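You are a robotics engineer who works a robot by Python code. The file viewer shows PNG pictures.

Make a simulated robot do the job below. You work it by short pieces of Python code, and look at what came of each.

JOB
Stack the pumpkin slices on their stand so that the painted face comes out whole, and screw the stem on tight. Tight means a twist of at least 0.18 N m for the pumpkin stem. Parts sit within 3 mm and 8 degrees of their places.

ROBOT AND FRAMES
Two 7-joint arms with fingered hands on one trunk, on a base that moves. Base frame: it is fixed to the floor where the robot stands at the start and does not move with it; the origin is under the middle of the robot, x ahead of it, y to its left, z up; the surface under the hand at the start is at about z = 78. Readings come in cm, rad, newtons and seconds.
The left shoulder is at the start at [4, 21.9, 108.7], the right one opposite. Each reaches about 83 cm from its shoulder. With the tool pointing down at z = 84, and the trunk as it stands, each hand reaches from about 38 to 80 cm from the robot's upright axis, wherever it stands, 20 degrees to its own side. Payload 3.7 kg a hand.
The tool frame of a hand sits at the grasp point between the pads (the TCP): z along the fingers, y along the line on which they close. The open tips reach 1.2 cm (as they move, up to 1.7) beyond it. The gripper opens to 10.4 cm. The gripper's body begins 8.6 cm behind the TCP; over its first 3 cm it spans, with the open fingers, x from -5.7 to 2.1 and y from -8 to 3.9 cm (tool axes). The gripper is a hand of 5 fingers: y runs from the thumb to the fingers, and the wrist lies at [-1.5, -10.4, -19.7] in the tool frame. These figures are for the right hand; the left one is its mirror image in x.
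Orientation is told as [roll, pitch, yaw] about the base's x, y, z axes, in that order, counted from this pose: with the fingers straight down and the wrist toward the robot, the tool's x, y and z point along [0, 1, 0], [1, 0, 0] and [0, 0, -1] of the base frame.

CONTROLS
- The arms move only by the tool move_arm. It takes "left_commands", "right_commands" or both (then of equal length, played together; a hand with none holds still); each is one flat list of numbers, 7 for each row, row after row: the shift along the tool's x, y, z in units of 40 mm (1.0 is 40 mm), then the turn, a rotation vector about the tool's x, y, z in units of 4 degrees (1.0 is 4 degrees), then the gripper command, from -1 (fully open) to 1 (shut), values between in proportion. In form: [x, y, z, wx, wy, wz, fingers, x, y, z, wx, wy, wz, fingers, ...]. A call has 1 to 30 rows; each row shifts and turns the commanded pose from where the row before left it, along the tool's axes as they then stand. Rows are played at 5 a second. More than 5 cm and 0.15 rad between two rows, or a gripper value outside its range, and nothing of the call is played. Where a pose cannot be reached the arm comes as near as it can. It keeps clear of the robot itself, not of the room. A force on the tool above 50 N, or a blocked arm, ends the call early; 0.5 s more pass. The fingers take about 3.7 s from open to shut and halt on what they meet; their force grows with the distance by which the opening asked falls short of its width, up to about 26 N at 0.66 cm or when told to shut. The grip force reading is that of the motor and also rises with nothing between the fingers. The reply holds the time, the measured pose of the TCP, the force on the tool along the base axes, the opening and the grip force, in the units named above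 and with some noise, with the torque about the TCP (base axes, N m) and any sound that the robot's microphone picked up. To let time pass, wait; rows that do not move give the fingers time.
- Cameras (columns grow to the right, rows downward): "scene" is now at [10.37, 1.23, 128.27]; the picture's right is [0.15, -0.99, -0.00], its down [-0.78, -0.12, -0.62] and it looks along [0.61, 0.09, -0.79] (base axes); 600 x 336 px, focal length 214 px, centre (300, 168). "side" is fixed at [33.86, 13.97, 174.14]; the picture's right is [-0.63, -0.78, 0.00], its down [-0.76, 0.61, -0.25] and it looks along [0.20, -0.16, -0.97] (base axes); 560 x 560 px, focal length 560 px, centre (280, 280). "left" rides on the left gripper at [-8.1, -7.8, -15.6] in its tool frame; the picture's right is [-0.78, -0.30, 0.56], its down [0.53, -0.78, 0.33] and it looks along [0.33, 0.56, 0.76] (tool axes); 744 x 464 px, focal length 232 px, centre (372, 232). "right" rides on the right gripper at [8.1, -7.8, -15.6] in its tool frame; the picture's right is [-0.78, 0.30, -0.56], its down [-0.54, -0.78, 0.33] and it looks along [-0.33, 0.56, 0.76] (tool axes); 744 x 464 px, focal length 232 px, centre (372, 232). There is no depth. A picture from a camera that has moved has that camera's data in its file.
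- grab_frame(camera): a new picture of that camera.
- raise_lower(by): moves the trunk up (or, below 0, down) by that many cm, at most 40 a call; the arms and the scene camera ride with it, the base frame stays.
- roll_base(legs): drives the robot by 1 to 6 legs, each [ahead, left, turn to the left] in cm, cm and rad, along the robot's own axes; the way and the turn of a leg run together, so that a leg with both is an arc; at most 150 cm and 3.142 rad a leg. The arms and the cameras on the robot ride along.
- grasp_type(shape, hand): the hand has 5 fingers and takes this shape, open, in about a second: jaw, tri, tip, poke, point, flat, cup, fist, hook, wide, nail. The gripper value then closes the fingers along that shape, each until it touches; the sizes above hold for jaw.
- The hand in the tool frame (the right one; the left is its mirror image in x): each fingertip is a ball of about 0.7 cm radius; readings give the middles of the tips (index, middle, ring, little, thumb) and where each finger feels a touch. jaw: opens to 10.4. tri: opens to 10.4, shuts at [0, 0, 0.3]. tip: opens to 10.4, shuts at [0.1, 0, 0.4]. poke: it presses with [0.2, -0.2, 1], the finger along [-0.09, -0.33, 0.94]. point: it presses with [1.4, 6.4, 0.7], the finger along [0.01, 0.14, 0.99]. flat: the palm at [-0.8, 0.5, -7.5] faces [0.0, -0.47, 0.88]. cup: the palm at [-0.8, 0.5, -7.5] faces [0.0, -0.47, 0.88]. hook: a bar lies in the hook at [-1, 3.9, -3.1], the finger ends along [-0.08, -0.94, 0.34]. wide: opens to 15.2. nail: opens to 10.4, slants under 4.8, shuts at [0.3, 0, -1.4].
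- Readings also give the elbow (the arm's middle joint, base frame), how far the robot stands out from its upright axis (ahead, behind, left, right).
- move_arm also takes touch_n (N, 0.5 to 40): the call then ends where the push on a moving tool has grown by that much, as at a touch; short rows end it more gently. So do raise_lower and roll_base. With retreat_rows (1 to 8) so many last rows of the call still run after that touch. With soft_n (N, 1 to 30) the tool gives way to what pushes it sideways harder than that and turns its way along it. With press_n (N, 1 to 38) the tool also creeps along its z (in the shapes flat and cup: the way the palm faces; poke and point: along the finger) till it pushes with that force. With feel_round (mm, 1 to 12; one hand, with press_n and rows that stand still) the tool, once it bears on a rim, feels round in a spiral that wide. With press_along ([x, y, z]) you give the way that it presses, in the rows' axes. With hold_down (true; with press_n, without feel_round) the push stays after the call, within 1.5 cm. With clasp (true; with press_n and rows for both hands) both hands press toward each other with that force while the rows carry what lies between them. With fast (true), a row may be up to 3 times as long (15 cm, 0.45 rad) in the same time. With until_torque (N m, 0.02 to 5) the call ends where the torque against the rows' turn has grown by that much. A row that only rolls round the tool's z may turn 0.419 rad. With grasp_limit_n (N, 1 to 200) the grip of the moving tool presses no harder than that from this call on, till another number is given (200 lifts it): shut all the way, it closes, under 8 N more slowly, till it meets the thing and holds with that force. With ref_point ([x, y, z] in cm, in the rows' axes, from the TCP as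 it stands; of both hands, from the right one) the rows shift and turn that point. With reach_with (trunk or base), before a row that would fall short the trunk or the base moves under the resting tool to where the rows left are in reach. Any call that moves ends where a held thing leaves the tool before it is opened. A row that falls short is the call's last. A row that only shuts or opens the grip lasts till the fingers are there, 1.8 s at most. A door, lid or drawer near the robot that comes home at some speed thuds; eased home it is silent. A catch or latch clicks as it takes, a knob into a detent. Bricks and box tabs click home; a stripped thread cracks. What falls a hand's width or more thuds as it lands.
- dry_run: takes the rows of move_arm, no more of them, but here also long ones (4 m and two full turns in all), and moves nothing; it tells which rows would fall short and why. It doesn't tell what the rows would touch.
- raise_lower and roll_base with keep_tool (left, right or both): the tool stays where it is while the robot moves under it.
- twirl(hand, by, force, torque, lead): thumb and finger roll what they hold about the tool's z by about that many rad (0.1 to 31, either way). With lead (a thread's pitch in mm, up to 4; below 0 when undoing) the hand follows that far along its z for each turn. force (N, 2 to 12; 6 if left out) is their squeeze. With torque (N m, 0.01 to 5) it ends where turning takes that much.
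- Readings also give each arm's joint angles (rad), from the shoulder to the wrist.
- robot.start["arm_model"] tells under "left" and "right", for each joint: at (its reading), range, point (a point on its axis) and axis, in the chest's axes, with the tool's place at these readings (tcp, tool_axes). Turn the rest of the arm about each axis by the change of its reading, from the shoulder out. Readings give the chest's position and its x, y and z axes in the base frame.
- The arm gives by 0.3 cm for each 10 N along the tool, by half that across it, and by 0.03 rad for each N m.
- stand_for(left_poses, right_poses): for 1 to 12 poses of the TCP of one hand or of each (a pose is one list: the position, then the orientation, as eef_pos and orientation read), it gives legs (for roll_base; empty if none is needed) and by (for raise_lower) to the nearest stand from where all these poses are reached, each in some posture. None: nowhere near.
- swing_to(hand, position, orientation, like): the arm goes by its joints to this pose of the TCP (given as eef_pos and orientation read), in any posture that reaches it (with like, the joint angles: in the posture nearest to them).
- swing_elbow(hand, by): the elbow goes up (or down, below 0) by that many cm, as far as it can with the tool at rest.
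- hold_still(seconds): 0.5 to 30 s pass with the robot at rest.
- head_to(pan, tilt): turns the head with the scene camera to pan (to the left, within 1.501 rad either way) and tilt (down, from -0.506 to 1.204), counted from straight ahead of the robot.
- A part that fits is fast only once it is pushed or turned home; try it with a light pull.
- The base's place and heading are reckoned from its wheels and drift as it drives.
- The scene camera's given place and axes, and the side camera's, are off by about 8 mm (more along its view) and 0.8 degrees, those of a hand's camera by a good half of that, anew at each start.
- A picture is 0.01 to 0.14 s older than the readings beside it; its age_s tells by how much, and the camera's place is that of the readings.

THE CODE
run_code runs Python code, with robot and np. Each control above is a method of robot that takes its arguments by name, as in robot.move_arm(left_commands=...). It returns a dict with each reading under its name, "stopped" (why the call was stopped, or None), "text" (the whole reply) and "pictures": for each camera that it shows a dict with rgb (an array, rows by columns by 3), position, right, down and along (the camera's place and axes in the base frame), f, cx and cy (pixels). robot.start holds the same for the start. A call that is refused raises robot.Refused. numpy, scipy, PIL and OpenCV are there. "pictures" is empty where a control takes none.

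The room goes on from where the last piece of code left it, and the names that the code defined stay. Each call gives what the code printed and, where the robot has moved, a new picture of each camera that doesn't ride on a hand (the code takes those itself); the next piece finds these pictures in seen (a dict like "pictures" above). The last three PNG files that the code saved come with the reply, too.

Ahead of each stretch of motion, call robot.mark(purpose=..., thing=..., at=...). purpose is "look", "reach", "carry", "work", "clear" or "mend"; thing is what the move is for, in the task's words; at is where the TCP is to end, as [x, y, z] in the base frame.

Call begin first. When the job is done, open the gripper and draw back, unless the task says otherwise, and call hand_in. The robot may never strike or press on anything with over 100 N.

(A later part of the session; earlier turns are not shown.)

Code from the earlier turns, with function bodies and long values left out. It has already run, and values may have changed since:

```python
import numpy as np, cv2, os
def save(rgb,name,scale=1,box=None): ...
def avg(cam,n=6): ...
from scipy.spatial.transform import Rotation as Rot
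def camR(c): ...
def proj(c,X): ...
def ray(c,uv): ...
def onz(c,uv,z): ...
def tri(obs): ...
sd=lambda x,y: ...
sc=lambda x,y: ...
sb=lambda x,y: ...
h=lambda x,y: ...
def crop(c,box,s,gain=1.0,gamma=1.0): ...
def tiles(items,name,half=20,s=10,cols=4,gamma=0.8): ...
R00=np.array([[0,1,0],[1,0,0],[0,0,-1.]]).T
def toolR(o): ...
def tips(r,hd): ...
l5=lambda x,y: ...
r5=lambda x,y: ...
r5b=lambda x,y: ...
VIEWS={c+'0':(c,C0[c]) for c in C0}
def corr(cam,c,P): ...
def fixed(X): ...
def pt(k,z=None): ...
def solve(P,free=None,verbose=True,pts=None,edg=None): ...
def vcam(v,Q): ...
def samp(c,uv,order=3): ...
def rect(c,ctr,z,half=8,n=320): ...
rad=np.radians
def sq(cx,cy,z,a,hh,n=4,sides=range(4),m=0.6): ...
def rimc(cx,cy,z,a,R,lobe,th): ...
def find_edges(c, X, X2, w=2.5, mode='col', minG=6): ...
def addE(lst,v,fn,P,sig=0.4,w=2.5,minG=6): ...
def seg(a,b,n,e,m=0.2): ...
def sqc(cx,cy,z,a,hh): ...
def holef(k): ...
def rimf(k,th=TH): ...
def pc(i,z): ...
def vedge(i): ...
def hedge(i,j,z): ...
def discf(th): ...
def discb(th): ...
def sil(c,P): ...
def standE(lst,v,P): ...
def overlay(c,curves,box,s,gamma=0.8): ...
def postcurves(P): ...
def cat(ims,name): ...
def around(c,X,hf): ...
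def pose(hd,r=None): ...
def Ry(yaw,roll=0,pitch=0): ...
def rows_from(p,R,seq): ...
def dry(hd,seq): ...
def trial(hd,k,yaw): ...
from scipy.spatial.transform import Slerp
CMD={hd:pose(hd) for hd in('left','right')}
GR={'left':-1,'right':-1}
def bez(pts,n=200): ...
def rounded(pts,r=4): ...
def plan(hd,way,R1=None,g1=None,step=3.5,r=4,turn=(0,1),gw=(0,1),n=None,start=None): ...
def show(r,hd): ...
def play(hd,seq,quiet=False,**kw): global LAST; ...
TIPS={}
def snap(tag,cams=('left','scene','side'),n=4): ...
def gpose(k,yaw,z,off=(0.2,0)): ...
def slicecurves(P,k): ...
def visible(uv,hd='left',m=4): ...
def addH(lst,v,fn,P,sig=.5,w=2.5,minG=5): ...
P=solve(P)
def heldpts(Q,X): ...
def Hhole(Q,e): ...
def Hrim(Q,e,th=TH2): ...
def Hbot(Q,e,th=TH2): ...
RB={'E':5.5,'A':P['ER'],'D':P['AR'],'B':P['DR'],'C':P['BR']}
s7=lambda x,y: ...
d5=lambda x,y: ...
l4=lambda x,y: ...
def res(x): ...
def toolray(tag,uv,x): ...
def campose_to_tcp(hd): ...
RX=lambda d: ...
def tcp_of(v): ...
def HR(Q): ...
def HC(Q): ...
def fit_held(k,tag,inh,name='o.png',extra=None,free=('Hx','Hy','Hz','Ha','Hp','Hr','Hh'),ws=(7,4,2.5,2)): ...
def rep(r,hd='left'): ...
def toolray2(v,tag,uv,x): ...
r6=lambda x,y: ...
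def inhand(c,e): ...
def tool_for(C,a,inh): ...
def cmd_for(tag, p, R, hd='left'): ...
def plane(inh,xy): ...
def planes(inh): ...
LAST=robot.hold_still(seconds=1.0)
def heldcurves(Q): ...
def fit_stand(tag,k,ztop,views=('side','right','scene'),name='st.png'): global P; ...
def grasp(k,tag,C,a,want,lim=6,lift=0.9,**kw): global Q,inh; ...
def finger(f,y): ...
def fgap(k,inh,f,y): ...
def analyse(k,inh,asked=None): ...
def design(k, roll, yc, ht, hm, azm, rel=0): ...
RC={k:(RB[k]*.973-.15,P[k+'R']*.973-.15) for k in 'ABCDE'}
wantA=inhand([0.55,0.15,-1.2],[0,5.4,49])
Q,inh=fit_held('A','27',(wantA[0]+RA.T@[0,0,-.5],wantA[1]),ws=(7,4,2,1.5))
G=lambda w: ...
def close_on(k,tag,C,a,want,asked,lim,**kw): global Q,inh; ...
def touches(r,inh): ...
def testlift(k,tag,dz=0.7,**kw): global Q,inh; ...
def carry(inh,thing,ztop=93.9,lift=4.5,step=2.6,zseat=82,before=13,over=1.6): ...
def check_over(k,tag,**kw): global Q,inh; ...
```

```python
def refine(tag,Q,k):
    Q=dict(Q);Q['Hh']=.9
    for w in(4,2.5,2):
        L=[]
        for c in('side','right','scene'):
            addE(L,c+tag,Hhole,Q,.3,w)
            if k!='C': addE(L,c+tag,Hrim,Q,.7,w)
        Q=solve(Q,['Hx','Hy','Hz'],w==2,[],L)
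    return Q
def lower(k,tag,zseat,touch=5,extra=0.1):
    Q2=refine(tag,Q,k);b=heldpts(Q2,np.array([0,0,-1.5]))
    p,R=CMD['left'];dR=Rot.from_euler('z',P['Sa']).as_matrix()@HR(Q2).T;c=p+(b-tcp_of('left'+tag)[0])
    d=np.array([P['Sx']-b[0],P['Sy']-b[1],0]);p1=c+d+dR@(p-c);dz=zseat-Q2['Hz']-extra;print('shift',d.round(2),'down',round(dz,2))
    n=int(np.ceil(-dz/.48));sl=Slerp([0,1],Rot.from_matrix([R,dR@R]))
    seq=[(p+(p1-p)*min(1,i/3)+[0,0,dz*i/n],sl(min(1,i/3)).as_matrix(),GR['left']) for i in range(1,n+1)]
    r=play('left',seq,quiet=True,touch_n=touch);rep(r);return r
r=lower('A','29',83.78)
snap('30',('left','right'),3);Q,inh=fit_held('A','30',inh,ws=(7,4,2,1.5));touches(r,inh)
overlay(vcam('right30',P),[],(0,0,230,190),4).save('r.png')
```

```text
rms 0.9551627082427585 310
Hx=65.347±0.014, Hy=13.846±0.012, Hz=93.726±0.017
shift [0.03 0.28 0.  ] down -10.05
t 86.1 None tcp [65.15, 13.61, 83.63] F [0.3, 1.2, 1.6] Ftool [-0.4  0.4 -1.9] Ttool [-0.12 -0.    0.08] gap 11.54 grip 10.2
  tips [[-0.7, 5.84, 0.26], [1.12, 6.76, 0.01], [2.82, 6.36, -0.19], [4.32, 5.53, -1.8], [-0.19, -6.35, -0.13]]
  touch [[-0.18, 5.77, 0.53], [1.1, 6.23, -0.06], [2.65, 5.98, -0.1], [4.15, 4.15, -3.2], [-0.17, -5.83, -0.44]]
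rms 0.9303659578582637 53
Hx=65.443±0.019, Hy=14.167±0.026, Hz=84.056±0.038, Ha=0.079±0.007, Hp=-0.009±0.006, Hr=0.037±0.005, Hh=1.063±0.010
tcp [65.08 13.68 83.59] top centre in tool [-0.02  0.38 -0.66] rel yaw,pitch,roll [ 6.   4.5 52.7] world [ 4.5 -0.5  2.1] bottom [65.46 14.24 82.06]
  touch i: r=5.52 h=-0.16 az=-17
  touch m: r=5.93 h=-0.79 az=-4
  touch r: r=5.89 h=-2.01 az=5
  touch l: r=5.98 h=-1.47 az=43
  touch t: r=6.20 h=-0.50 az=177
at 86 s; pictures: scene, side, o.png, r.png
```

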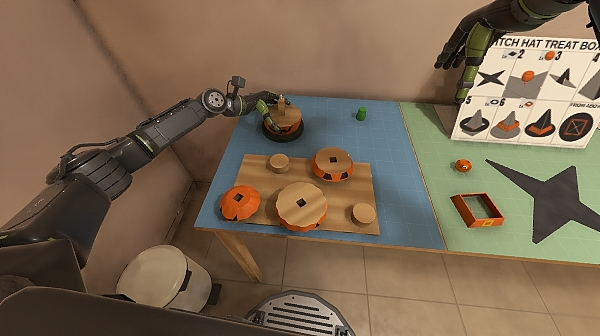

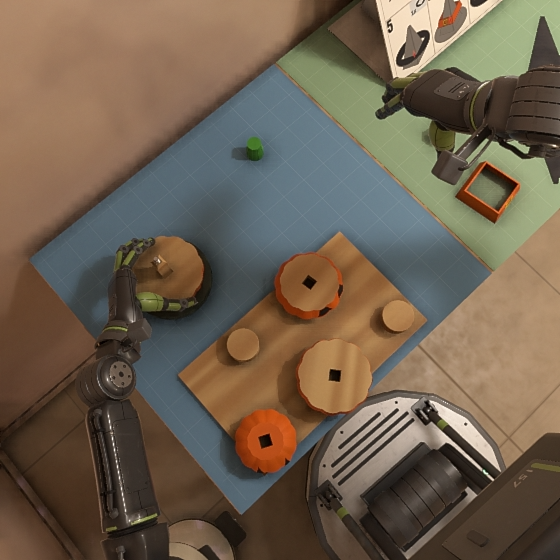

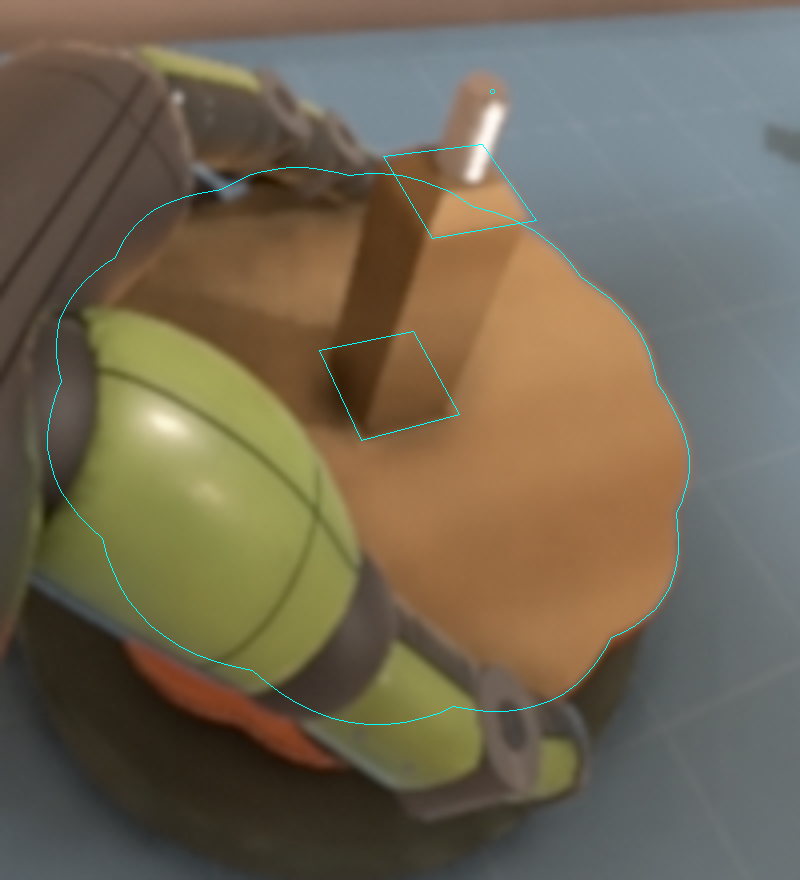

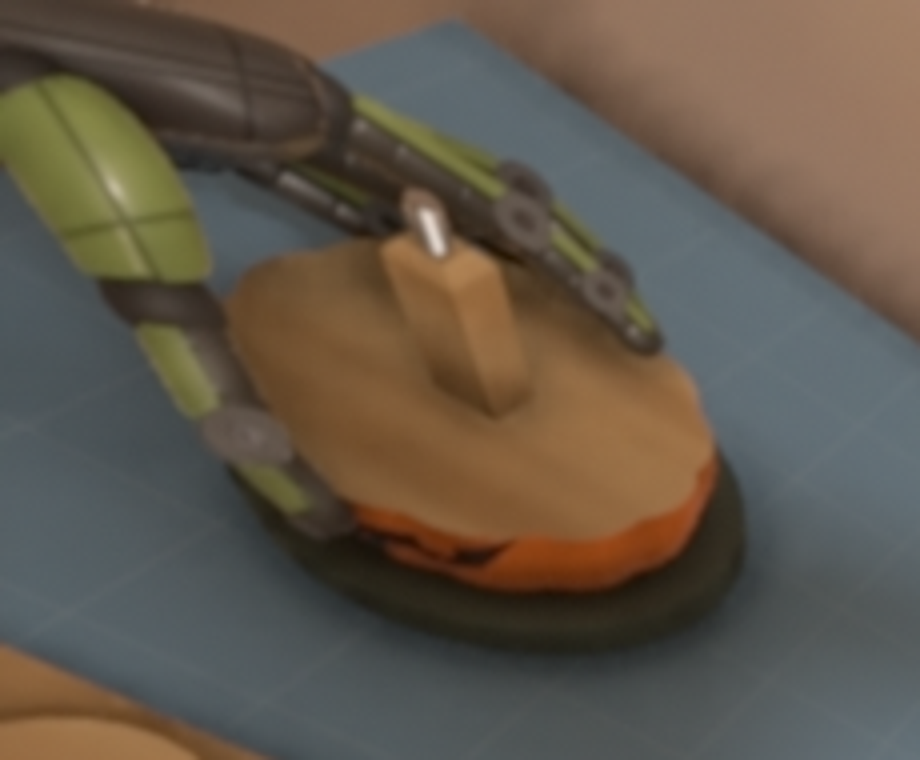

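```python
def design2(k,roll,yc,ht,hm,azm,rel=0):
    from scipy.optimize import fsolve
    Rm=lambda hh:np.interp(hh,[-2,0],RC[k])
    def f(x):
        inh=inhand([x[0],yc,x[1]],[rel,x[2],roll])
        T=(finger('t',x[3])[0][6]-inh[0])@inh[1];T0=(finger('t',x[3])[0][0]-inh[0])@inh[1];M=(finger('m',x[4])[0][0]-inh[0])@inh[1]
        return [T0[2]-ht,M[2]-hm,(np.degrees(np.arctan2(M[1],M[0])-np.arctan2(T[1],T[0]))%360-180-azm)/10,np.hypot(*T[:2])-Rm(ht)-.7,np.hypot(*M[:2])-Rm(hm)-.58]
    x=fsolve(f,[0,-2,6,6.5,6.5]);print(k,'roll',roll,x.round(2));return inhand([x[0],yc,x[1]],[rel,x[2],roll])
for roll,hm in[(45,-1.3),(50,-1.15),(55,-1.0)]: analyse('D',design2('D',roll,.35,-2.3,hm,-4),11.3)
for roll,hm in[(25,-2.3),(35,-2.3),(45,-2.2)]: analyse('B',design2('B',roll,.3,-2.8,hm,-5),10.6)
for roll,hm in[(15,-2.4),(25,-2.35),(35,-2.3)]: analyse('C',design2('C',roll,.3,-2.8,hm,-5),8.8)
MX=np.diag([-1,1,1.]);MY=np.diag([1,-1,1.])
mirror=lambda inh:(MX@inh[0],MX@inh[1]@MY)
def trial2(hd,k,inh,zseat):
    if hd=='right': inh=mirror(inh)
    p0,R0=CMD[hd];p1,R1=tool_for([P[k+'x'],P[k+'y'],83.6],P[k+'a'],inh);p2,R2=tool_for([P['Sx'],P['Sy'],95],P['Sa'],inh)
    return robot.dry_run(**{hd+'_commands':rows_from(p0,R0,[(p0+[0,0,10 if hd=='left' else 0],R0,-1),(p1+[0,0,6],R1,-1),(p1,R1,-1),(p1+[0,0,6],R1,-1),(p2,R2,-1),(p2+[0,0,zseat-95],R2,-1)])})['text'].split('\n')[0][:150]
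for hd,rels in[('left',[15,30]),('right',[-15,0,15])]:
    for rel in rels: print(hd,'D',rel,trial2(hd,'D',design2('D',50,.35,-2.3,-1.15,-4,rel),85.8))
for hd,rels in[('left',[0,30]),('right',[0,15])]:
    for rel in rels: print(hd,'B',rel,trial2(hd,'B',design2('B',35,.3,-2.8,-2.3,-5,rel),87.8))
for rel in[0,30,45]: print('left C',rel,trial2('left','C',design2('C',25,.3,-2.8,-2.35,-5,rel),89.8))
```

```text
D roll 45 [-0.46 -1.64  8.25  6.59  6.55]
  t: y=6.80 normal up -21 contact h 0.00 az -180.0 seg 59 tip h -2.23 gap at asked -0.37
  i: y=6.60 normal up -37 contact h 0.00 az 9.8 seg 17 tip h -0.06 gap at asked -0.31
  m: y=6.56 normal up -10 contact h -1.40 az 16.3 seg 0 tip h -1.30 gap at asked -0.26
  r: y=6.30 normal up 17 contact h -2.00 az 30.0 seg 7 tip h -2.37 gap at asked -0.01
  l: y=5.38 normal up 11 contact h -2.00 az 53.6 seg 19 tip h -2.54 gap at asked 0.46
D roll 50 [-0.52 -1.49  9.26  6.62  6.51]
  t: y=6.82 normal up -16 contact h 0.00 az -180.0 seg 62 tip h -2.24 gap at asked -0.37
  i: y=6.48 normal up -41 contact h 0.00 az 12.3 seg 11 tip h 0.14 gap at asked -0.19
  m: y=6.50 normal up -10 contact h -1.25 az 19.3 seg 0 tip h -1.16 gap at asked -0.22
  r: y=6.30 normal up 15 contact h -2.00 az 32.2 seg 6 tip h -2.31 gap at asked -0.00
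  l: y=5.38 normal up -10 contact h -2.00 az 61.1 seg 40 tip h -2.68 gap at asked 0.49
D roll 55 [-0.56 -1.35 10.2   6.64  6.47]
  t: y=6.80 normal up -10 contact h 0.00 az -180.0 seg 66 tip h -2.26 gap at asked -0.35
  i: y=6.34 normal up -47 contact h 0.00 az 14.9 seg 5 tip h 0.32 gap at asked -0.05
  m: y=6.48 normal up -10 contact h -1.10 az 23.0 seg 0 tip h -1.00 gap at asked -0.18
  r: y=6.30 normal up 17 contact h -2.00 az 34.3 seg 3 tip h -2.24 gap at asked -0.00
  l: y=5.40 normal up 5 contact h -2.00 az 64.8 seg 42 tip h -2.81 gap at asked 0.53
B roll 25 [-0.22 -2.4   4.89  6.23  6.31]
  t: y=6.24 normal up -2 contact h -2.00 az -180.0 seg 16 tip h -2.80 gap at asked -0.21
  i: y=6.42 normal up -32 contact h 0.00 az -8.8 seg 52 tip h -1.47 gap at asked -0.48
  m: y=6.20 normal up 19 contact h -2.00 az -2.3 seg 5 tip h -2.37 gap at asked -0.17
  r: y=5.82 normal up 13 contact h -2.00 az 15.6 seg 22 tip h -2.94 gap at asked 0.10
  l: y=5.00 normal up 1 contact h -2.00 az 34.9 seg 6 tip h -2.19 gap at asked 0.48
B roll 35 [-0.61 -2.24  5.75  6.27  6.27]
  t: y=6.28 normal up -3 contact h -2.00 az -180.0 seg 18 tip h -2.80 gap at asked -0.25
  i: y=6.40 normal up -33 contact h 0.00 az -2.7 seg 51 tip h -1.22 gap at asked -0.46
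  m: y=6.14 normal up 22 contact h -2.00 az -0.9 seg 5 tip h -2.38 gap at asked -0.14
  r: y=5.74 normal up -9 contact h -2.00 az 20.5 seg 40 tip h -3.20 gap at asked 0.20
  l: y=4.88 normal up -19 contact h -2.00 az 43.6 seg 40 tip h -2.85 gap at asked 0.56
B roll 45 [-0.93 -1.98  6.97  6.33  6.22]
  t: y=6.34 normal up -0 contact h -2.00 az -180.0 seg 20 tip h -2.80 gap at asked -0.29
  i: y=6.34 normal up -36 contact h 0.00 az 3.5 seg 50 tip h -0.91 gap at asked -0.40
  m: y=6.16 normal up 24 contact h -2.00 az -0.2 seg 0 tip h -2.23 gap at asked -0.14
  r: y=5.68 normal up 1 contact h -2.00 az 24.4 seg 44 tip h -3.33 gap at asked 0.24
  l: y=4.76 normal up 13 contact h -2.00 az 50.4 seg 52 tip h -3.40 gap at asked 0.60
C roll 15 [ 0.14 -2.23  4.1   5.24  5.43]
  t: y=5.18 normal up 8 contact h -2.00 az -180.0 seg 13 tip h -2.80 gap at asked -0.07
  i: y=5.34 normal up -27 contact h -2.00 az -21.1 seg 8 tip h -2.02 gap at asked -0.29
  m: y=5.30 normal up 19 contact h -2.00 az -3.3 seg 6 tip h -2.42 gap at asked -0.24
  r: y=4.96 normal up 8 contact h -2.00 az 16.6 seg 11 tip h -2.52 gap at asked 0.07
  l: y=3.92 normal up -36 contact h -2.00 az 39.3 seg 0 tip h -1.56 gap at asked 0.77
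C roll 25 [-0.26 -2.11  5.31  5.3   5.38]
  t: y=5.24 normal up 7 contact h -2.00 az -180.0 seg 14 tip h -2.79 gap at asked -0.11
  i: y=5.18 normal up -31 contact h -2.00 az -20.0 seg 1 tip h -1.74 gap at asked -0.13
  m: y=5.26 normal up 19 contact h -2.00 az -2.1 seg 5 tip h -2.37 gap at asked -0.20
  r: y=4.82 normal up 15 contact h -2.00 az 19.2 seg 17 tip h -2.78 gap at asked 0.19
  l: y=3.92 normal up 4 contact h -2.00 az 41.4 seg 4 tip h -2.17 gap at asked 0.73
C roll 35 [-0.64 -1.92  6.41  5.35  5.33]
  t: y=5.28 normal up 9 contact h -2.00 az -180.0 seg 15 tip h -2.79 gap at asked -0.15
  i: y=4.94 normal up -47 contact h -1.91 az -18.7 seg 0 tip h -1.50 gap at asked 0.08
  m: y=5.24 normal up 22 contact h -2.00 az -1.2 seg 3 tip h -2.31 gap at asked -0.17
  r: y=4.66 normal up 19 contact h -2.00 az 22.5 seg 25 tip h -3.03 gap at asked 0.32
  l: y=3.92 normal up 14 contact h -2.00 az 46.0 seg 21 tip h -2.79 gap at asked 0.85
D roll 50 [-0.52 -1.49  9.26  6.62  6.51]
left D 15 left hand would fall short: row 2, 3, 4, 5 (row 2: joint 4 at its end (1 is at the shoulder); short by 6.6 cm and 0.105 rad; another posture of the ar
D roll 50 [-0.52 -1.49  9.26  6.62  6.51]
left D 30 left hand would fall short: row 2, 3, 4, 5 (row 2: joint 4 at its end (1 is at the shoulder); short by 4.9 cm and 0.035 rad; another posture of the ar
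D roll 50 [-0.52 -1.49  9.26  6.62  6.51]
right D -15 every row is in reach
D roll 50 [-0.52 -1.49  9.26  6.62  6.51]
right D 0 every row is in reach
D roll 50 [-0.52 -1.49  9.26  6.62  6.51]
right D 15 right hand would fall short: row 3, 4, 6 (row 3: joint 7 at its end (1 is at the shoulder); short by 4.9 cm and 0.017 rad; another posture of the arm 
B roll 35 [-0.61 -2.24  5.75  6.27  6.27]
left B 0 every row is in reach
B roll 35 [-0.61 -2.24  5.75  6.27  6.27]
left B 30 every row is in reach
B roll 35 [-0.61 -2.24  5.75  6.27  6.27]
right B 0 every row is in reach
B roll 35 [-0.61 -2.24  5.75  6.27  6.27]
right B 15 every row is in reach
C roll 25 [-0.26 -2.11  5.31  5.3   5.38]
left C 0 every row is in reach
C roll 25 [-0.26 -2.11  5.31  5.3   5.38]
left C 30 every row is in reach
C roll 25 [-0.26 -2.11  5.31  5.3   5.38]
left C 45 every row is in reach
at 86 s; pictures: scene, side
```

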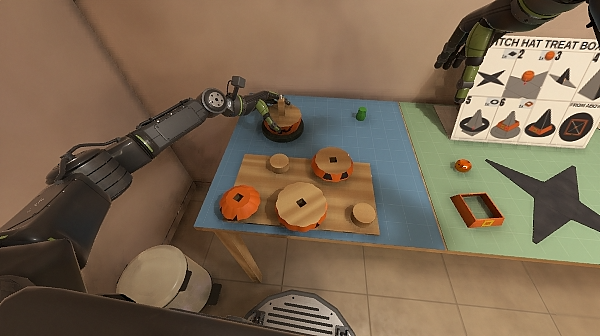

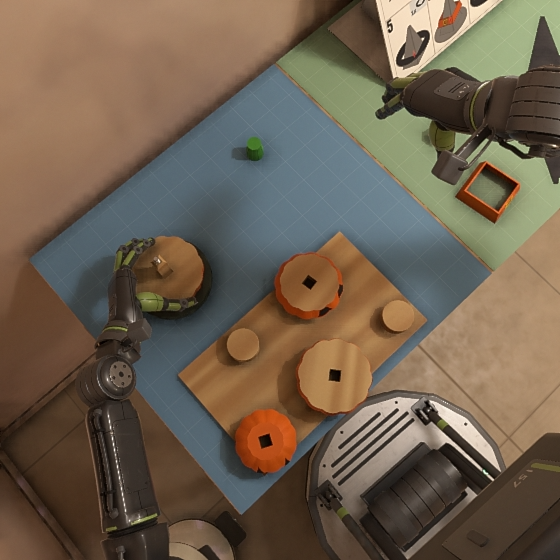

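```python
def skel(tag,hd='left'):
    p,R=tcp_of(hd+tag);T=TIPS[tag]['r'][hd+'_fingertips'];out=[]
    for f,t in zip('imrlt',T):
        X=finger(f,abs(t[1]))[0][[0,39,79]]
        if hd=='right': X=X@MX
        X=p+(X+(np.array(t)-X[0]))@R.T;out+=[X]+[x[None] for x in X]
    return out
cat([overlay(vcam('side29',P),skel('29'),(85,205,200,320),8,.6),overlay(vcam('scene29',P),skel('29'),(240,52,305,112),11,.6)],'s.png')
cat([overlay(vcam('right30',P),skel('30'),(0,0,190,150),5,.6),overlay(vcam('left29',P),skel('29'),(270,170,430,390),4,.6)],'r.png')
```

```text
at 86 s; pictures: s.png, r.png
```

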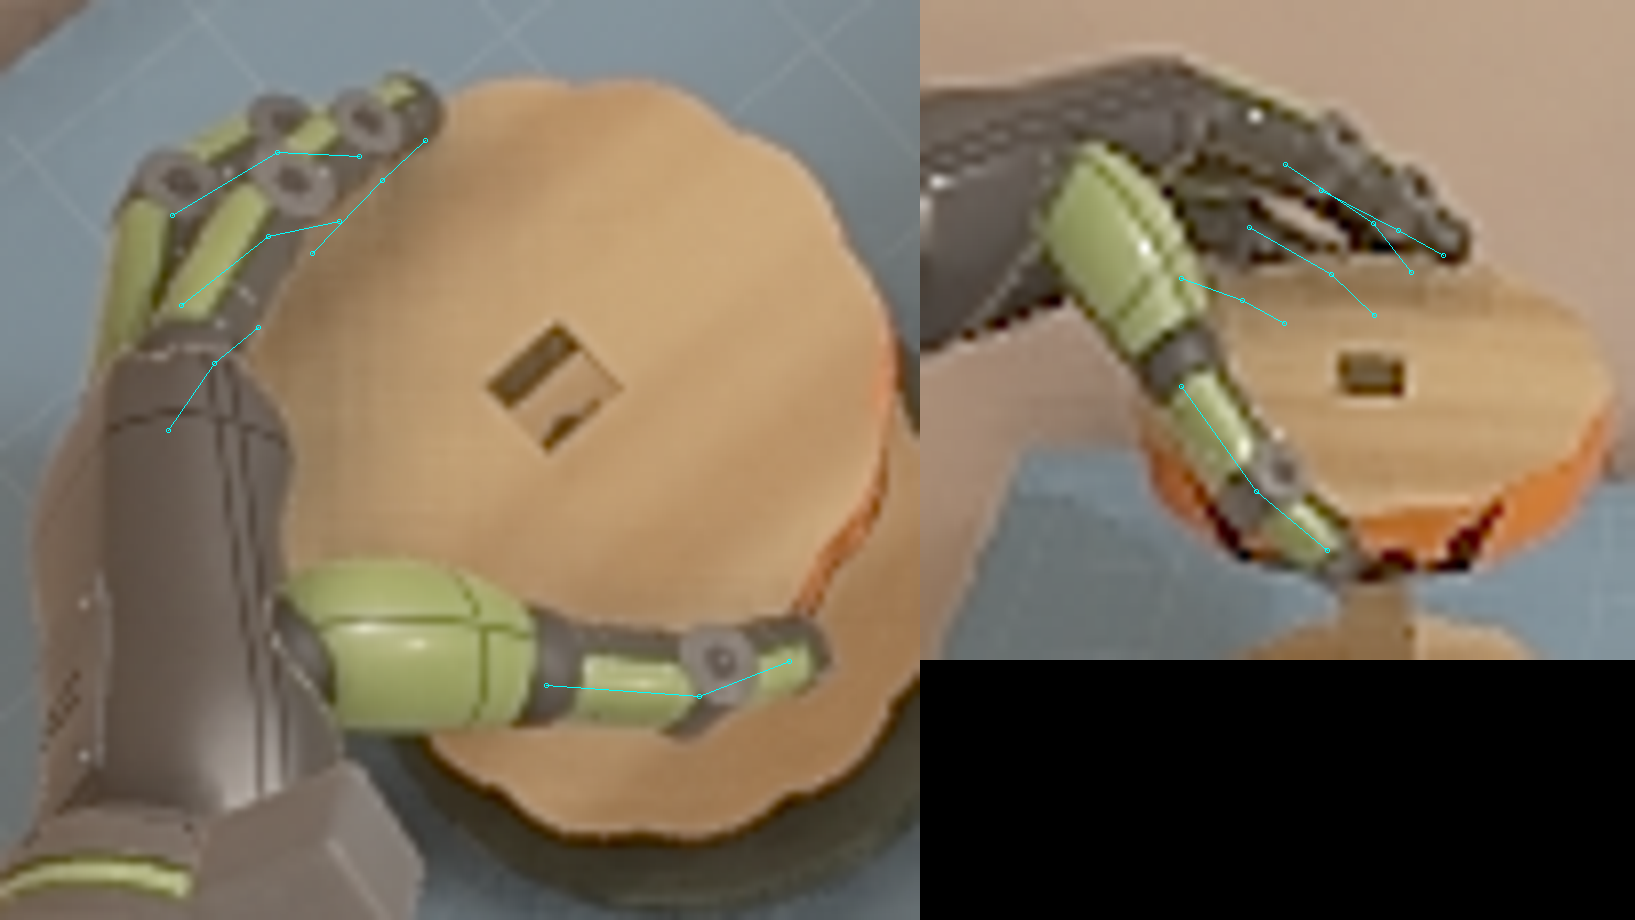

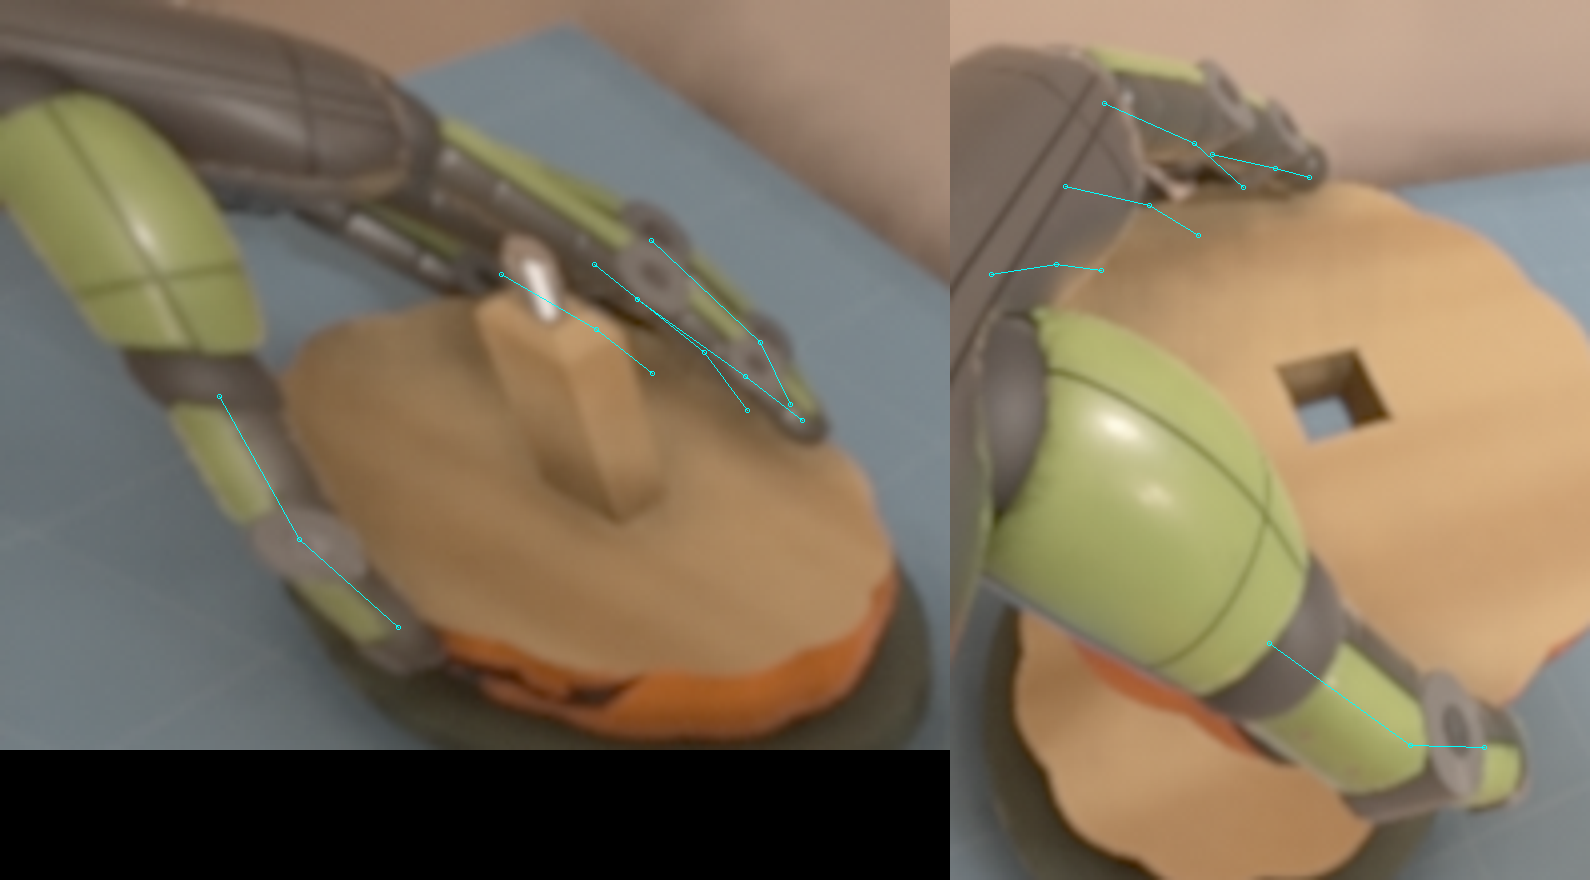

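```python
for roll,ht,hm,az in[(50,-1.0,-1.15,-5),(55,-1.0,-1.05,-5),(60,-1.0,-.95,-5),(60,-1.3,-.95,-5),(65,-1.2,-.85,-5)]: analyse('D',design2('D',roll,.4,ht,hm,az),11.0)
print('A as held');analyse('A',inhand([.26,.34,-.52],[0,4.4,50.6]),11.3)
for rel in(-15,-8,0): print(rel,trial2('right','D',design2('D',60,.4,-1.1,-.95,-5,rel),85.8))
```

```text
D roll 50 [-0.02 -1.09  2.41  6.15  6.78]
  t: y=6.12 normal up -10 contact h -0.95 az -180.0 seg 5 tip h -1.01 gap at asked 0.08
  i: y=6.60 normal up -37 contact h 0.00 az -13.1 seg 11 tip h 0.09 gap at asked -0.43
  m: y=6.78 normal up -10 contact h -1.25 az -5.5 seg 0 tip h -1.15 gap at asked -0.58
  r: y=6.68 normal up 23 contact h -2.00 az 6.4 seg 1 tip h -2.26 gap at asked -0.43
  l: y=5.68 normal up 19 contact h -2.00 az 31.1 seg 17 tip h -2.55 gap at asked 0.05
D roll 55 [-0.05 -1.01  3.25  6.16  6.74]
  t: y=6.18 normal up -29 contact h 0.00 az 180.0 seg 44 tip h -1.00 gap at asked 0.03
  i: y=6.50 normal up -41 contact h 0.00 az 2.4 seg 6 tip h 0.25 gap at asked -0.32
  m: y=6.74 normal up -10 contact h -1.15 az 10.6 seg 0 tip h -1.05 gap at asked -0.58
  r: y=6.66 normal up 25 contact h -2.00 az 21.7 seg 1 tip h -2.26 gap at asked -0.41
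  l: y=5.68 normal up -1 contact h -2.00 az 52.0 seg 40 tip h -2.74 gap at asked 0.08
D roll 60 [-0.08 -0.92  4.03  6.17  6.71]
  t: y=6.26 normal up -27 contact h 0.00 az -180.0 seg 48 tip h -0.99 gap at asked -0.03
  i: y=6.38 normal up -47 contact h 0.00 az 4.9 seg 1 tip h 0.40 gap at asked -0.19
  m: y=6.72 normal up -10 contact h -1.05 az 13.9 seg 0 tip h -0.95 gap at asked -0.57
  r: y=6.66 normal up 26 contact h -2.00 az 23.9 seg 0 tip h -2.25 gap at asked -0.39
  l: y=5.66 normal up 18 contact h -2.00 az 56.2 seg 44 tip h -2.94 gap at asked 0.07
D roll 60 [-0.21 -1.01  5.49  6.27  6.67]
  t: y=6.40 normal up -21 contact h 0.00 az -180.0 seg 53 tip h -1.27 gap at asked -0.16
  i: y=6.38 normal up -47 contact h 0.00 az 7.8 seg 1 tip h 0.40 gap at asked -0.19
  m: y=6.68 normal up -10 contact h -1.05 az 16.7 seg 0 tip h -0.95 gap at asked -0.53
  r: y=6.58 normal up 23 contact h -2.00 az 27.1 seg 2 tip h -2.26 gap at asked -0.34
  l: y=5.62 normal up 17 contact h -2.00 az 59.7 seg 46 tip h -2.96 gap at asked 0.12
D roll 65 [-0.19 -0.89  5.73  6.25  6.66]
  t: y=6.40 normal up -18 contact h 0.00 az 180.0 seg 56 tip h -1.18 gap at asked -0.16
  i: y=6.20 normal up -67 contact h 0.00 az 10.6 seg 0 tip h 0.53 gap at asked -0.03
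  m: y=6.66 normal up -10 contact h -0.95 az 19.5 seg 0 tip h -0.85 gap at asked -0.51
  r: y=6.60 normal up 25 contact h -2.00 az 28.5 seg 0 tip h -2.24 gap at asked -0.35
  l: y=5.54 normal up 32 contact h -2.00 az 66.0 seg 56 tip h -3.16 gap at asked 0.17
A as held
  t: y=6.40 normal up -0 contact h 0.00 az -180.0 seg 16 tip h -0.57 gap at asked -0.05
  i: y=5.86 normal up -90 contact h 0.00 az -10.1 seg 0 tip h 0.58 gap at asked 0.18
  m: y=6.84 normal up 3 contact h -0.29 az 4.4 seg 0 tip h -0.32 gap at asked -0.52
  r: y=6.50 normal up 3 contact h -1.52 az 15.1 seg 0 tip h -1.55 gap at asked -0.22
  l: y=5.52 normal up 3 contact h -1.88 az 35.7 seg 0 tip h -1.91 gap at asked 0.41
D roll 60 [-0.12 -0.95  4.52  6.2   6.7 ]
-15 every row is in reach
D roll 60 [-0.12 -0.95  4.52  6.2   6.7 ]
-8 every row is in reach
D roll 60 [-0.12 -0.95  4.52  6.2   6.7 ]
0 every row is in reach
at 86 s; pictures: scene, side
```

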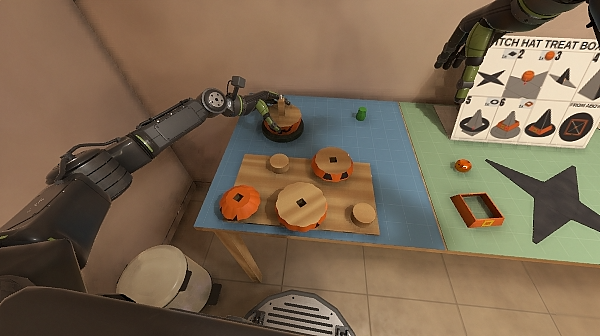

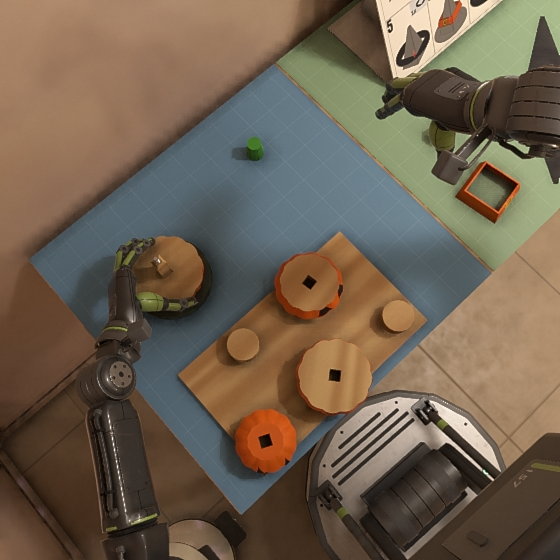

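```python
def play2(sl,sr,**kw):
    global LAST
    n=max(len(sl),len(sr));sl=sl+[sl[-1]]*(n-len(sl));sr=sr+[sr[-1]]*(n-len(sr))
    a=dict(left_commands=rows_from(*CMD['left'],sl),right_commands=rows_from(*CMD['right'],sr))
    t=robot.dry_run(**a)['text']
    if not t.startswith('every'): print(t);return None
    r=robot.move_arm(**a,**kw);LAST=r
    for hd,s in(('left',sl),('right',sr)):
        GR[hd]=s[-1][2];CMD[hd]=pose(hd) if r['stopped'] else (np.array(s[-1][0]),s[-1][1])
    return r
def fit_held(k,tag,inh,name='o.png',extra=None,free=('Hx','Hy','Hz','Ha','Hp','Hr','Hh'),ws=(7,4,2.5,2),hd='left'):
    v=hd+tag;p,R=tcp_of(v);X=p+R@np.array(inh[0]);e=Rot.from_matrix(R@inh[1]).as_euler('zyx')
    Q=dict(P);Q.update(Hx=X[0],Hy=X[1],Hz=X[2],Ha=e[0],Hp=e[1],Hr=e[2],HR=P[k+'R'],Hh=0.9,HRb=RB[k])
    for w in ws:
        L=[];addH(L,v,Hhole,Q,.3,w)
        if k!='C': addH(L,v,Hrim,Q,.5,w,3)
        else: addH(L,v,Hbot,Q,.5,w,3)
        Q=solve(Q,list(free),w==ws[-1],[],L)
    loc=R.T@(HC(Q)-p);Rl=R.T@HR(Q);bot=heldpts(Q,np.array([0,0,-2.]));m=(loc,Rl) if hd=='left' else mirror((loc,Rl))
    print('tcp',p.round(2),'top centre in tool (as left)',m[0].round(2),'rel yaw,pitch,roll',np.degrees(Rot.from_matrix(R00@m[1]).as_euler('zyx')).round(1),'world',np.degrees([Q['Ha'],Q['Hp'],Q['Hr']]).round(1),'bottom',bot.round(2))
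    if name: overlay(vcam(v,Q),[heldcurves(Q)[i] for i in((0,2) if k!='C' else (0,1,2))]+postcurves(P)[-1:]+postcurves(P)[1:2],(270,170,480,390),4).save(name)
    return Q,(loc,Rl)
wantD=mirror(design2('D',58,.25,-.9,-1.0,-5,-10));analyse('D',mirror(wantD),11.0)
pD,RD=tool_for([P['Dx'],P['Dy'],83.55],P['Da'],wantD)
wantC=design2('C',33,.25,-2.8,-2.3,-7,30);pC,RCt=tool_for([P['Cx'],P['Cy'],83.55],P['Ca'],wantC)
p,R=CMD['left']
robot.mark(purpose='clear',thing='second pumpkin slice',at=[40,25,96])
r=play('left',[(p,R,-0.85)]*3,quiet=True);rep(r)
robot.mark(purpose='reach',thing='third pumpkin slice',at=list(pD))
LAST=robot.grasp_type(shape='wide',hand='right')
sl=plan('left',[[p[0],p[1]+0.5,96.5],[41,25,97]],RCt,G(12.2),r=4,turn=(.3,1),gw=(.4,.9),step=3)
sr=plan('right',[[pD[0],pD[1],92],pD+[0,0,2.2]],RD,-0.82,r=6,turn=(0,.8),gw=(0,.6),n=len(sl)+2)
r=play2(sl,sr)
if r:
    rep(r,'right');snap('31',('left','right','side','scene'),4)
    Q,inh=fit_held('D','31',(wantD[0]+RD.T@[0,0,-2.2],wantD[1]),ws=(9,5,2,1.5),hd='right')
    save(VIEWS['right31'][1]['rgb'],'r.png',2)
    QS=fit_stand('31','A',83.8,views=('side','scene'))
```

```text
D roll 58 [-0.04 -0.92  3.61  6.3   6.58]
  t: y=6.32 normal up -29 contact h 0.00 az -180.0 seg 44 tip h -0.90 gap at asked -0.10
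  i: y=6.28 normal up -43 contact h 0.00 az 2.6 seg 3 tip h 0.34 gap at asked -0.11
  m: y=6.58 normal up -10 contact h -1.10 az 11.2 seg 0 tip h -1.00 gap at asked -0.44
  r: y=6.52 normal up 25 contact h -2.00 az 21.9 seg 1 tip h -2.26 gap at asked -0.30
  l: y=5.58 normal up 12 contact h -2.00 az 52.6 seg 41 tip h -2.85 gap at asked 0.17
C roll 33 [-0.48 -2.01  6.27  5.38  5.29]
t 87.6 None tcp [64.98, 13.62, 83.49] F [0.31, 0.09, 0.77] Ftool [-0.5  0.4 -0.5] Ttool [-0.03 -0.02  0.  ] gap 14.03 grip 0.2
  tips [[-0.6, 7.64, -0.94], [1.09, 7.73, -0.86], [2.67, 7.83, -1.25], [4.33, 7.28, -3.31], [-0.03, -7.82, -0.9]]
  touch None
t 93.4 None tcp [33.6, 3.71, 85.41] F [0.7, 0.7, -0.1] Ftool [-0.   1.   0.3] Ttool [0. 0. 0.] gap 13.91 grip 0.0
  tips [[0.67, 7.42, -0.83], [-1.12, 7.6, -0.8], [-2.67, 7.74, -1.22], [-4.42, 7.27, -3.21], [0.01, -7.74, -0.88]]
  touch None
rms 0.3943760278582801 52
Hx=34.465±0.013, Hy=3.090±0.048, Hz=83.711±0.059, Ha=0.769±0.009, Hp=0.014±0.007, Hr=0.006±0.006, Hh=0.919±0.013
tcp [33.61  3.7  85.66] top centre in tool (as left) [2.19 0.26 0.21] rel yaw,pitch,roll [-10.6   3.9  57.2] world [44.1  0.8  0.3] bottom [34.44  3.1  81.71]
rms 0.763544248089694 262
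Sx=65.404±0.032, Sy=14.164±0.019, Hx=65.337±0.023, Hy=14.103±0.013, Hz=83.953±0.041, Ha=0.081±0.008
angle 4.644377338720254
at 93 s; pictures: scene, side, o.png, r.png, st.png
```

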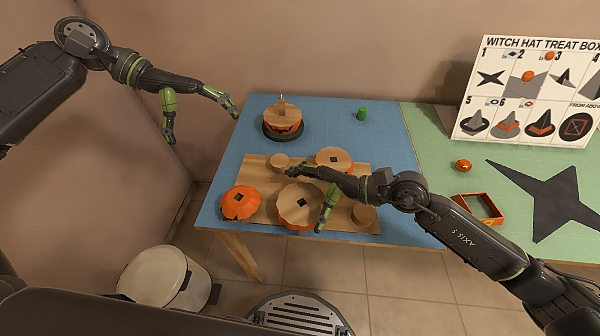

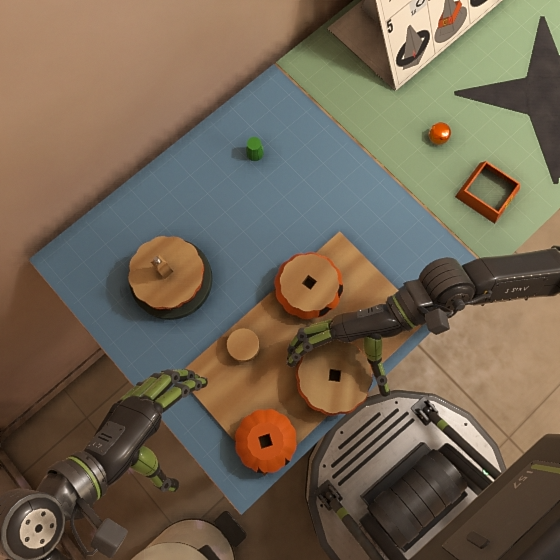

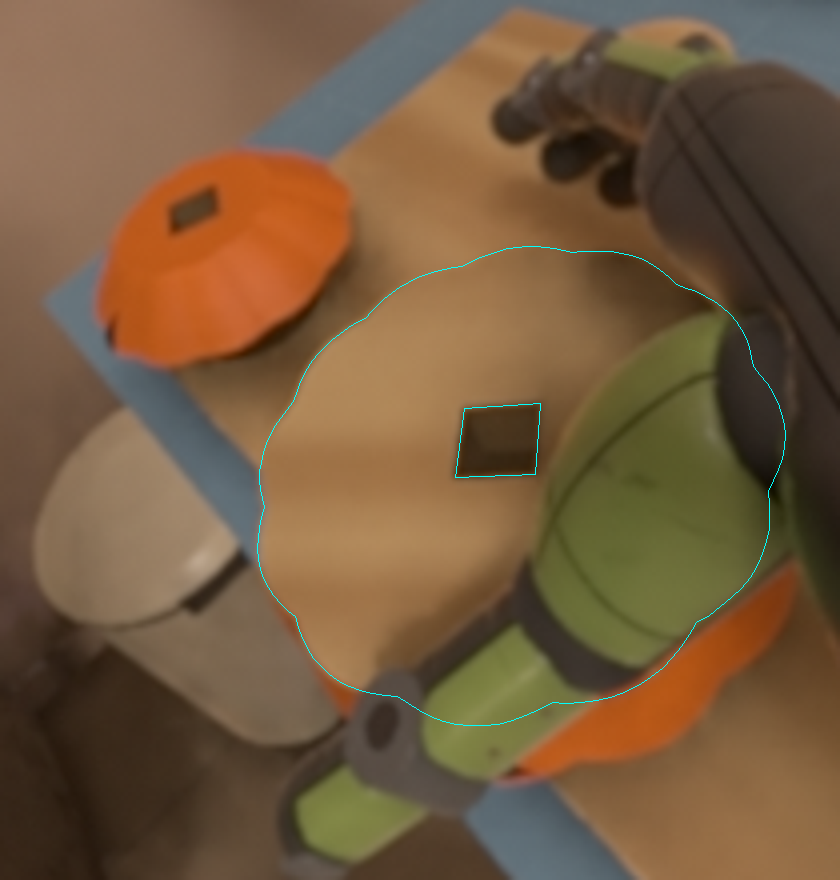

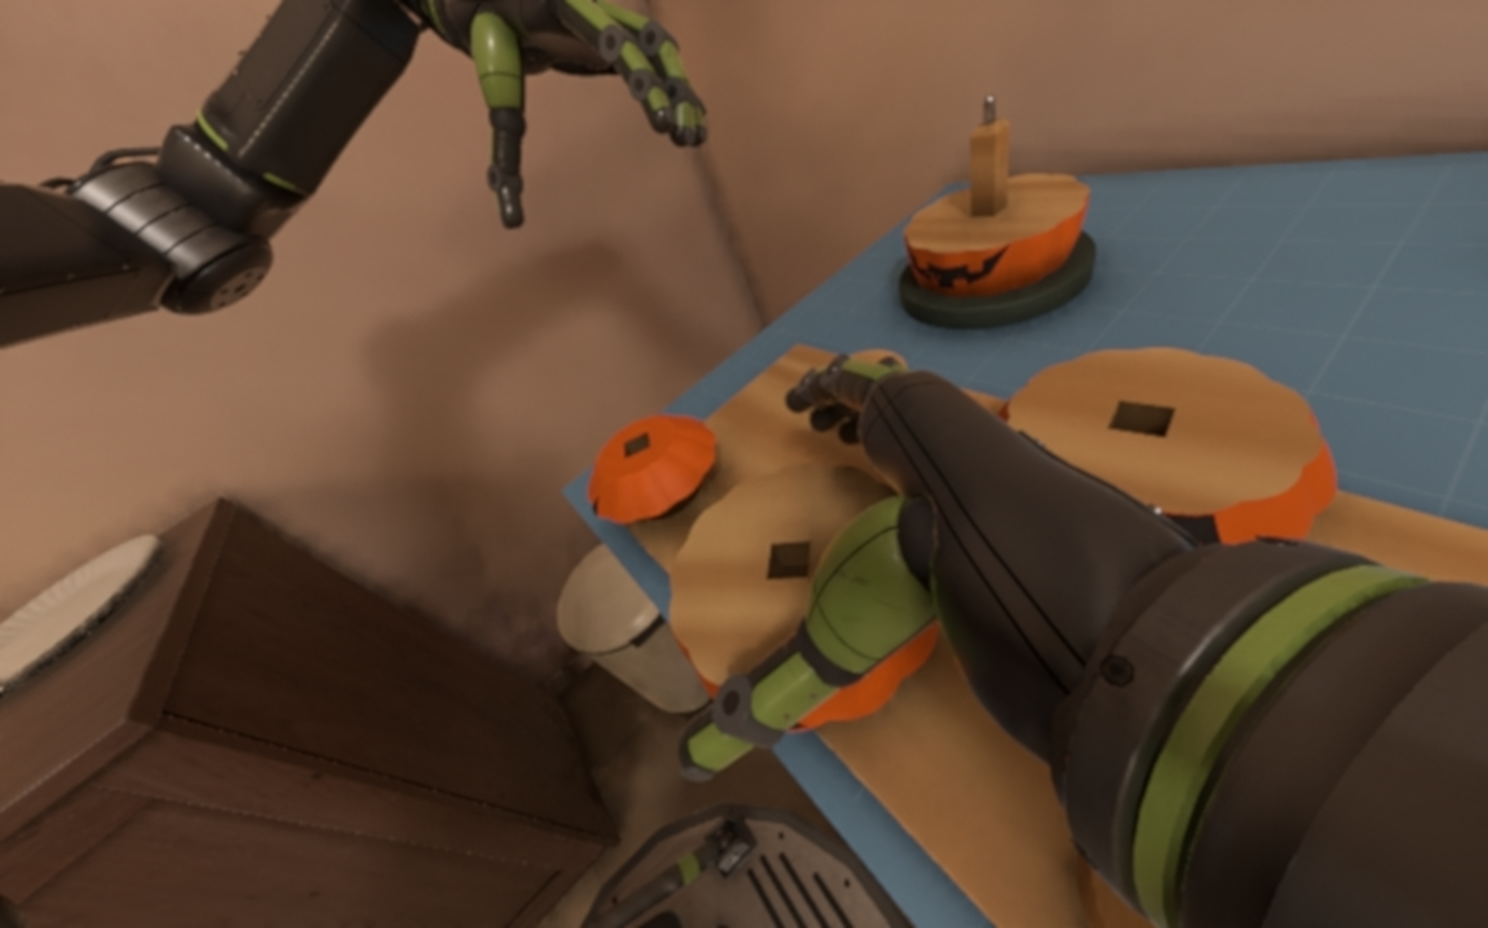

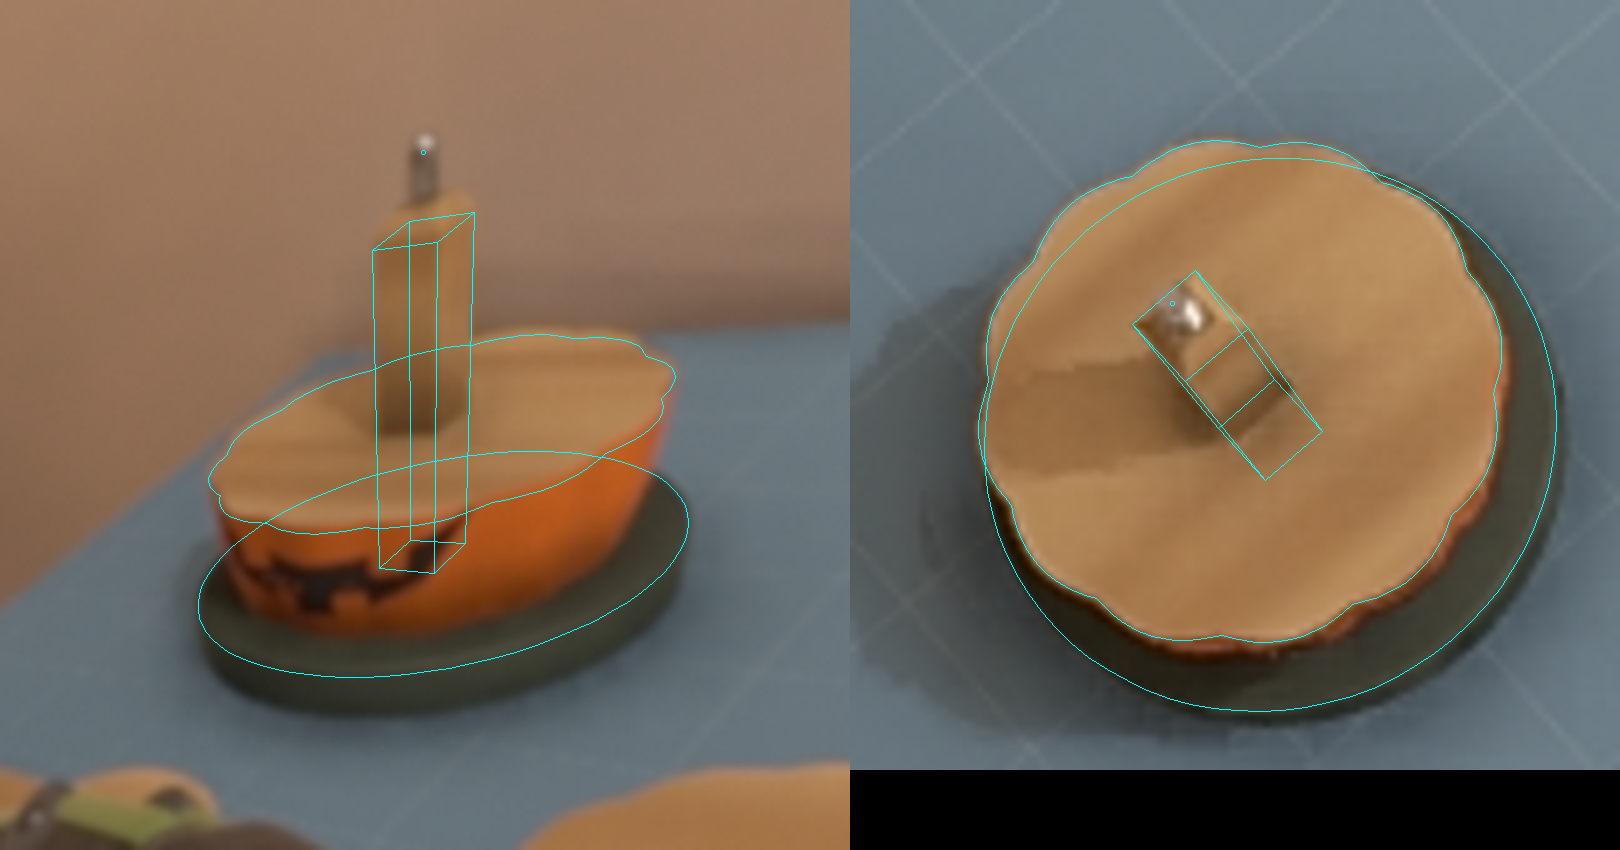

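```python
def touches(r,inh,hd='left'):
    for f,t,tp in zip('imrlt',r.get(hd+'_touch') or [None]*5,r[hd+'_fingertips']):
        e=(np.array(tp)-inh[0])@inh[1];sg=1 if hd=='left' else -1
        s=f'  {f}: tip r={np.hypot(*e[:2]):.2f} h={e[2]:.2f} az={sg*np.degrees(np.arctan2(e[1],e[0])):.0f}'
        if t: d=(np.array(t)-inh[0])@inh[1];s+=f' | touch r={np.hypot(*d[:2]):.2f} h={d[2]:.2f} az={sg*np.degrees(np.arctan2(d[1],d[0])):.0f}'
        print(s)
def close_on(hd,k,tag,C,a,want,asked,lim,**kw):
    global Q,inh
    p,R=cmd_for(tag,*tool_for(C,a,want),hd=hd)
    r=play(hd,plan(hd,[p],R,n=4),quiet=True,touch_n=4)
    if r['stopped']: rep(r,hd);return
    r=play(hd,[(p,R,G(asked))]*4,quiet=True,grasp_limit_n=lim);rep(r,hd)
    snap(tag+'g',(hd,),3);Q,inh=fit_held(k,tag+'g',want,'g.png',ws=(7,4,2,1.5),hd=hd,**kw);touches(r,inh,hd)
def testlift(hd,k,tag,dz=0.7,**kw):
    global Q,inh
    p,R=CMD[hd];seq=plan(hd,[p+[0,0,dz]],n=4);seq+=[seq[-1]]*2
    r=play(hd,seq,quiet=True);rep(r,hd)
    snap(tag,(hd,),3);Q,inh=fit_held(k,tag,inh,ws=(7,4,2,1.5),hd=hd,**kw);touches(r,inh,hd)
print(LAST['left_elbow'])
close_on('right','D','31',[34.44,3.12,83.66],rad(43.6),wantD,11.0,10)
```

```text
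[16.1, 50.95, 103.78]
t 96.1 stopped in row 3 (right hand): the held thing left the tool; the commanded pose is now the measured one tcp [33.95, 3.64, 82.86] F [0.24, -0.07, 0.2] Ftool [ 0.1  0.2 -0.3] Ttool [-0.01 -0.01 -0.03] gap 12.11 grip 10.0
  tips [[0.6, 6.41, -0.13], [-1.09, 6.61, -0.03], [-2.85, 6.61, -0.49], [-4.39, 6.03, -2.06], [0.01, -6.4, -0.14]]
  touch [[0.49, 5.9, -0.02], [-1.12, 6.18, -0.1], None, None, [-0.14, -5.85, -0.2]]
rms 0.3976230838449425 70
Hx=34.323±0.007, Hy=3.304±0.027, Hz=83.527±0.033, Ha=0.794±0.007, Hp=0.007±0.005, Hr=0.003±0.004, Hh=0.914±0.006
tcp [33.82  3.69 82.96] top centre in tool (as left) [-0.15  0.24 -0.81] rel yaw,pitch,roll [-12.    3.8  57.5] world [45.5  0.4  0.2] bottom [34.31  3.31 81.53]
  i: tip r=6.21 h=0.43 az=4 | touch r=5.72 h=0.24 az=4
  m: tip r=6.45 h=-1.03 az=12 | touch r=6.02 h=-1.05 az=13
  r: tip r=6.67 h=-2.27 az=24
  l: tip r=6.93 h=-2.76 az=42
  t: tip r=6.61 h=-0.91 az=-164 | touch r=6.05 h=-0.97 az=-165
at 96 s; pictures: scene, side, g.png
```

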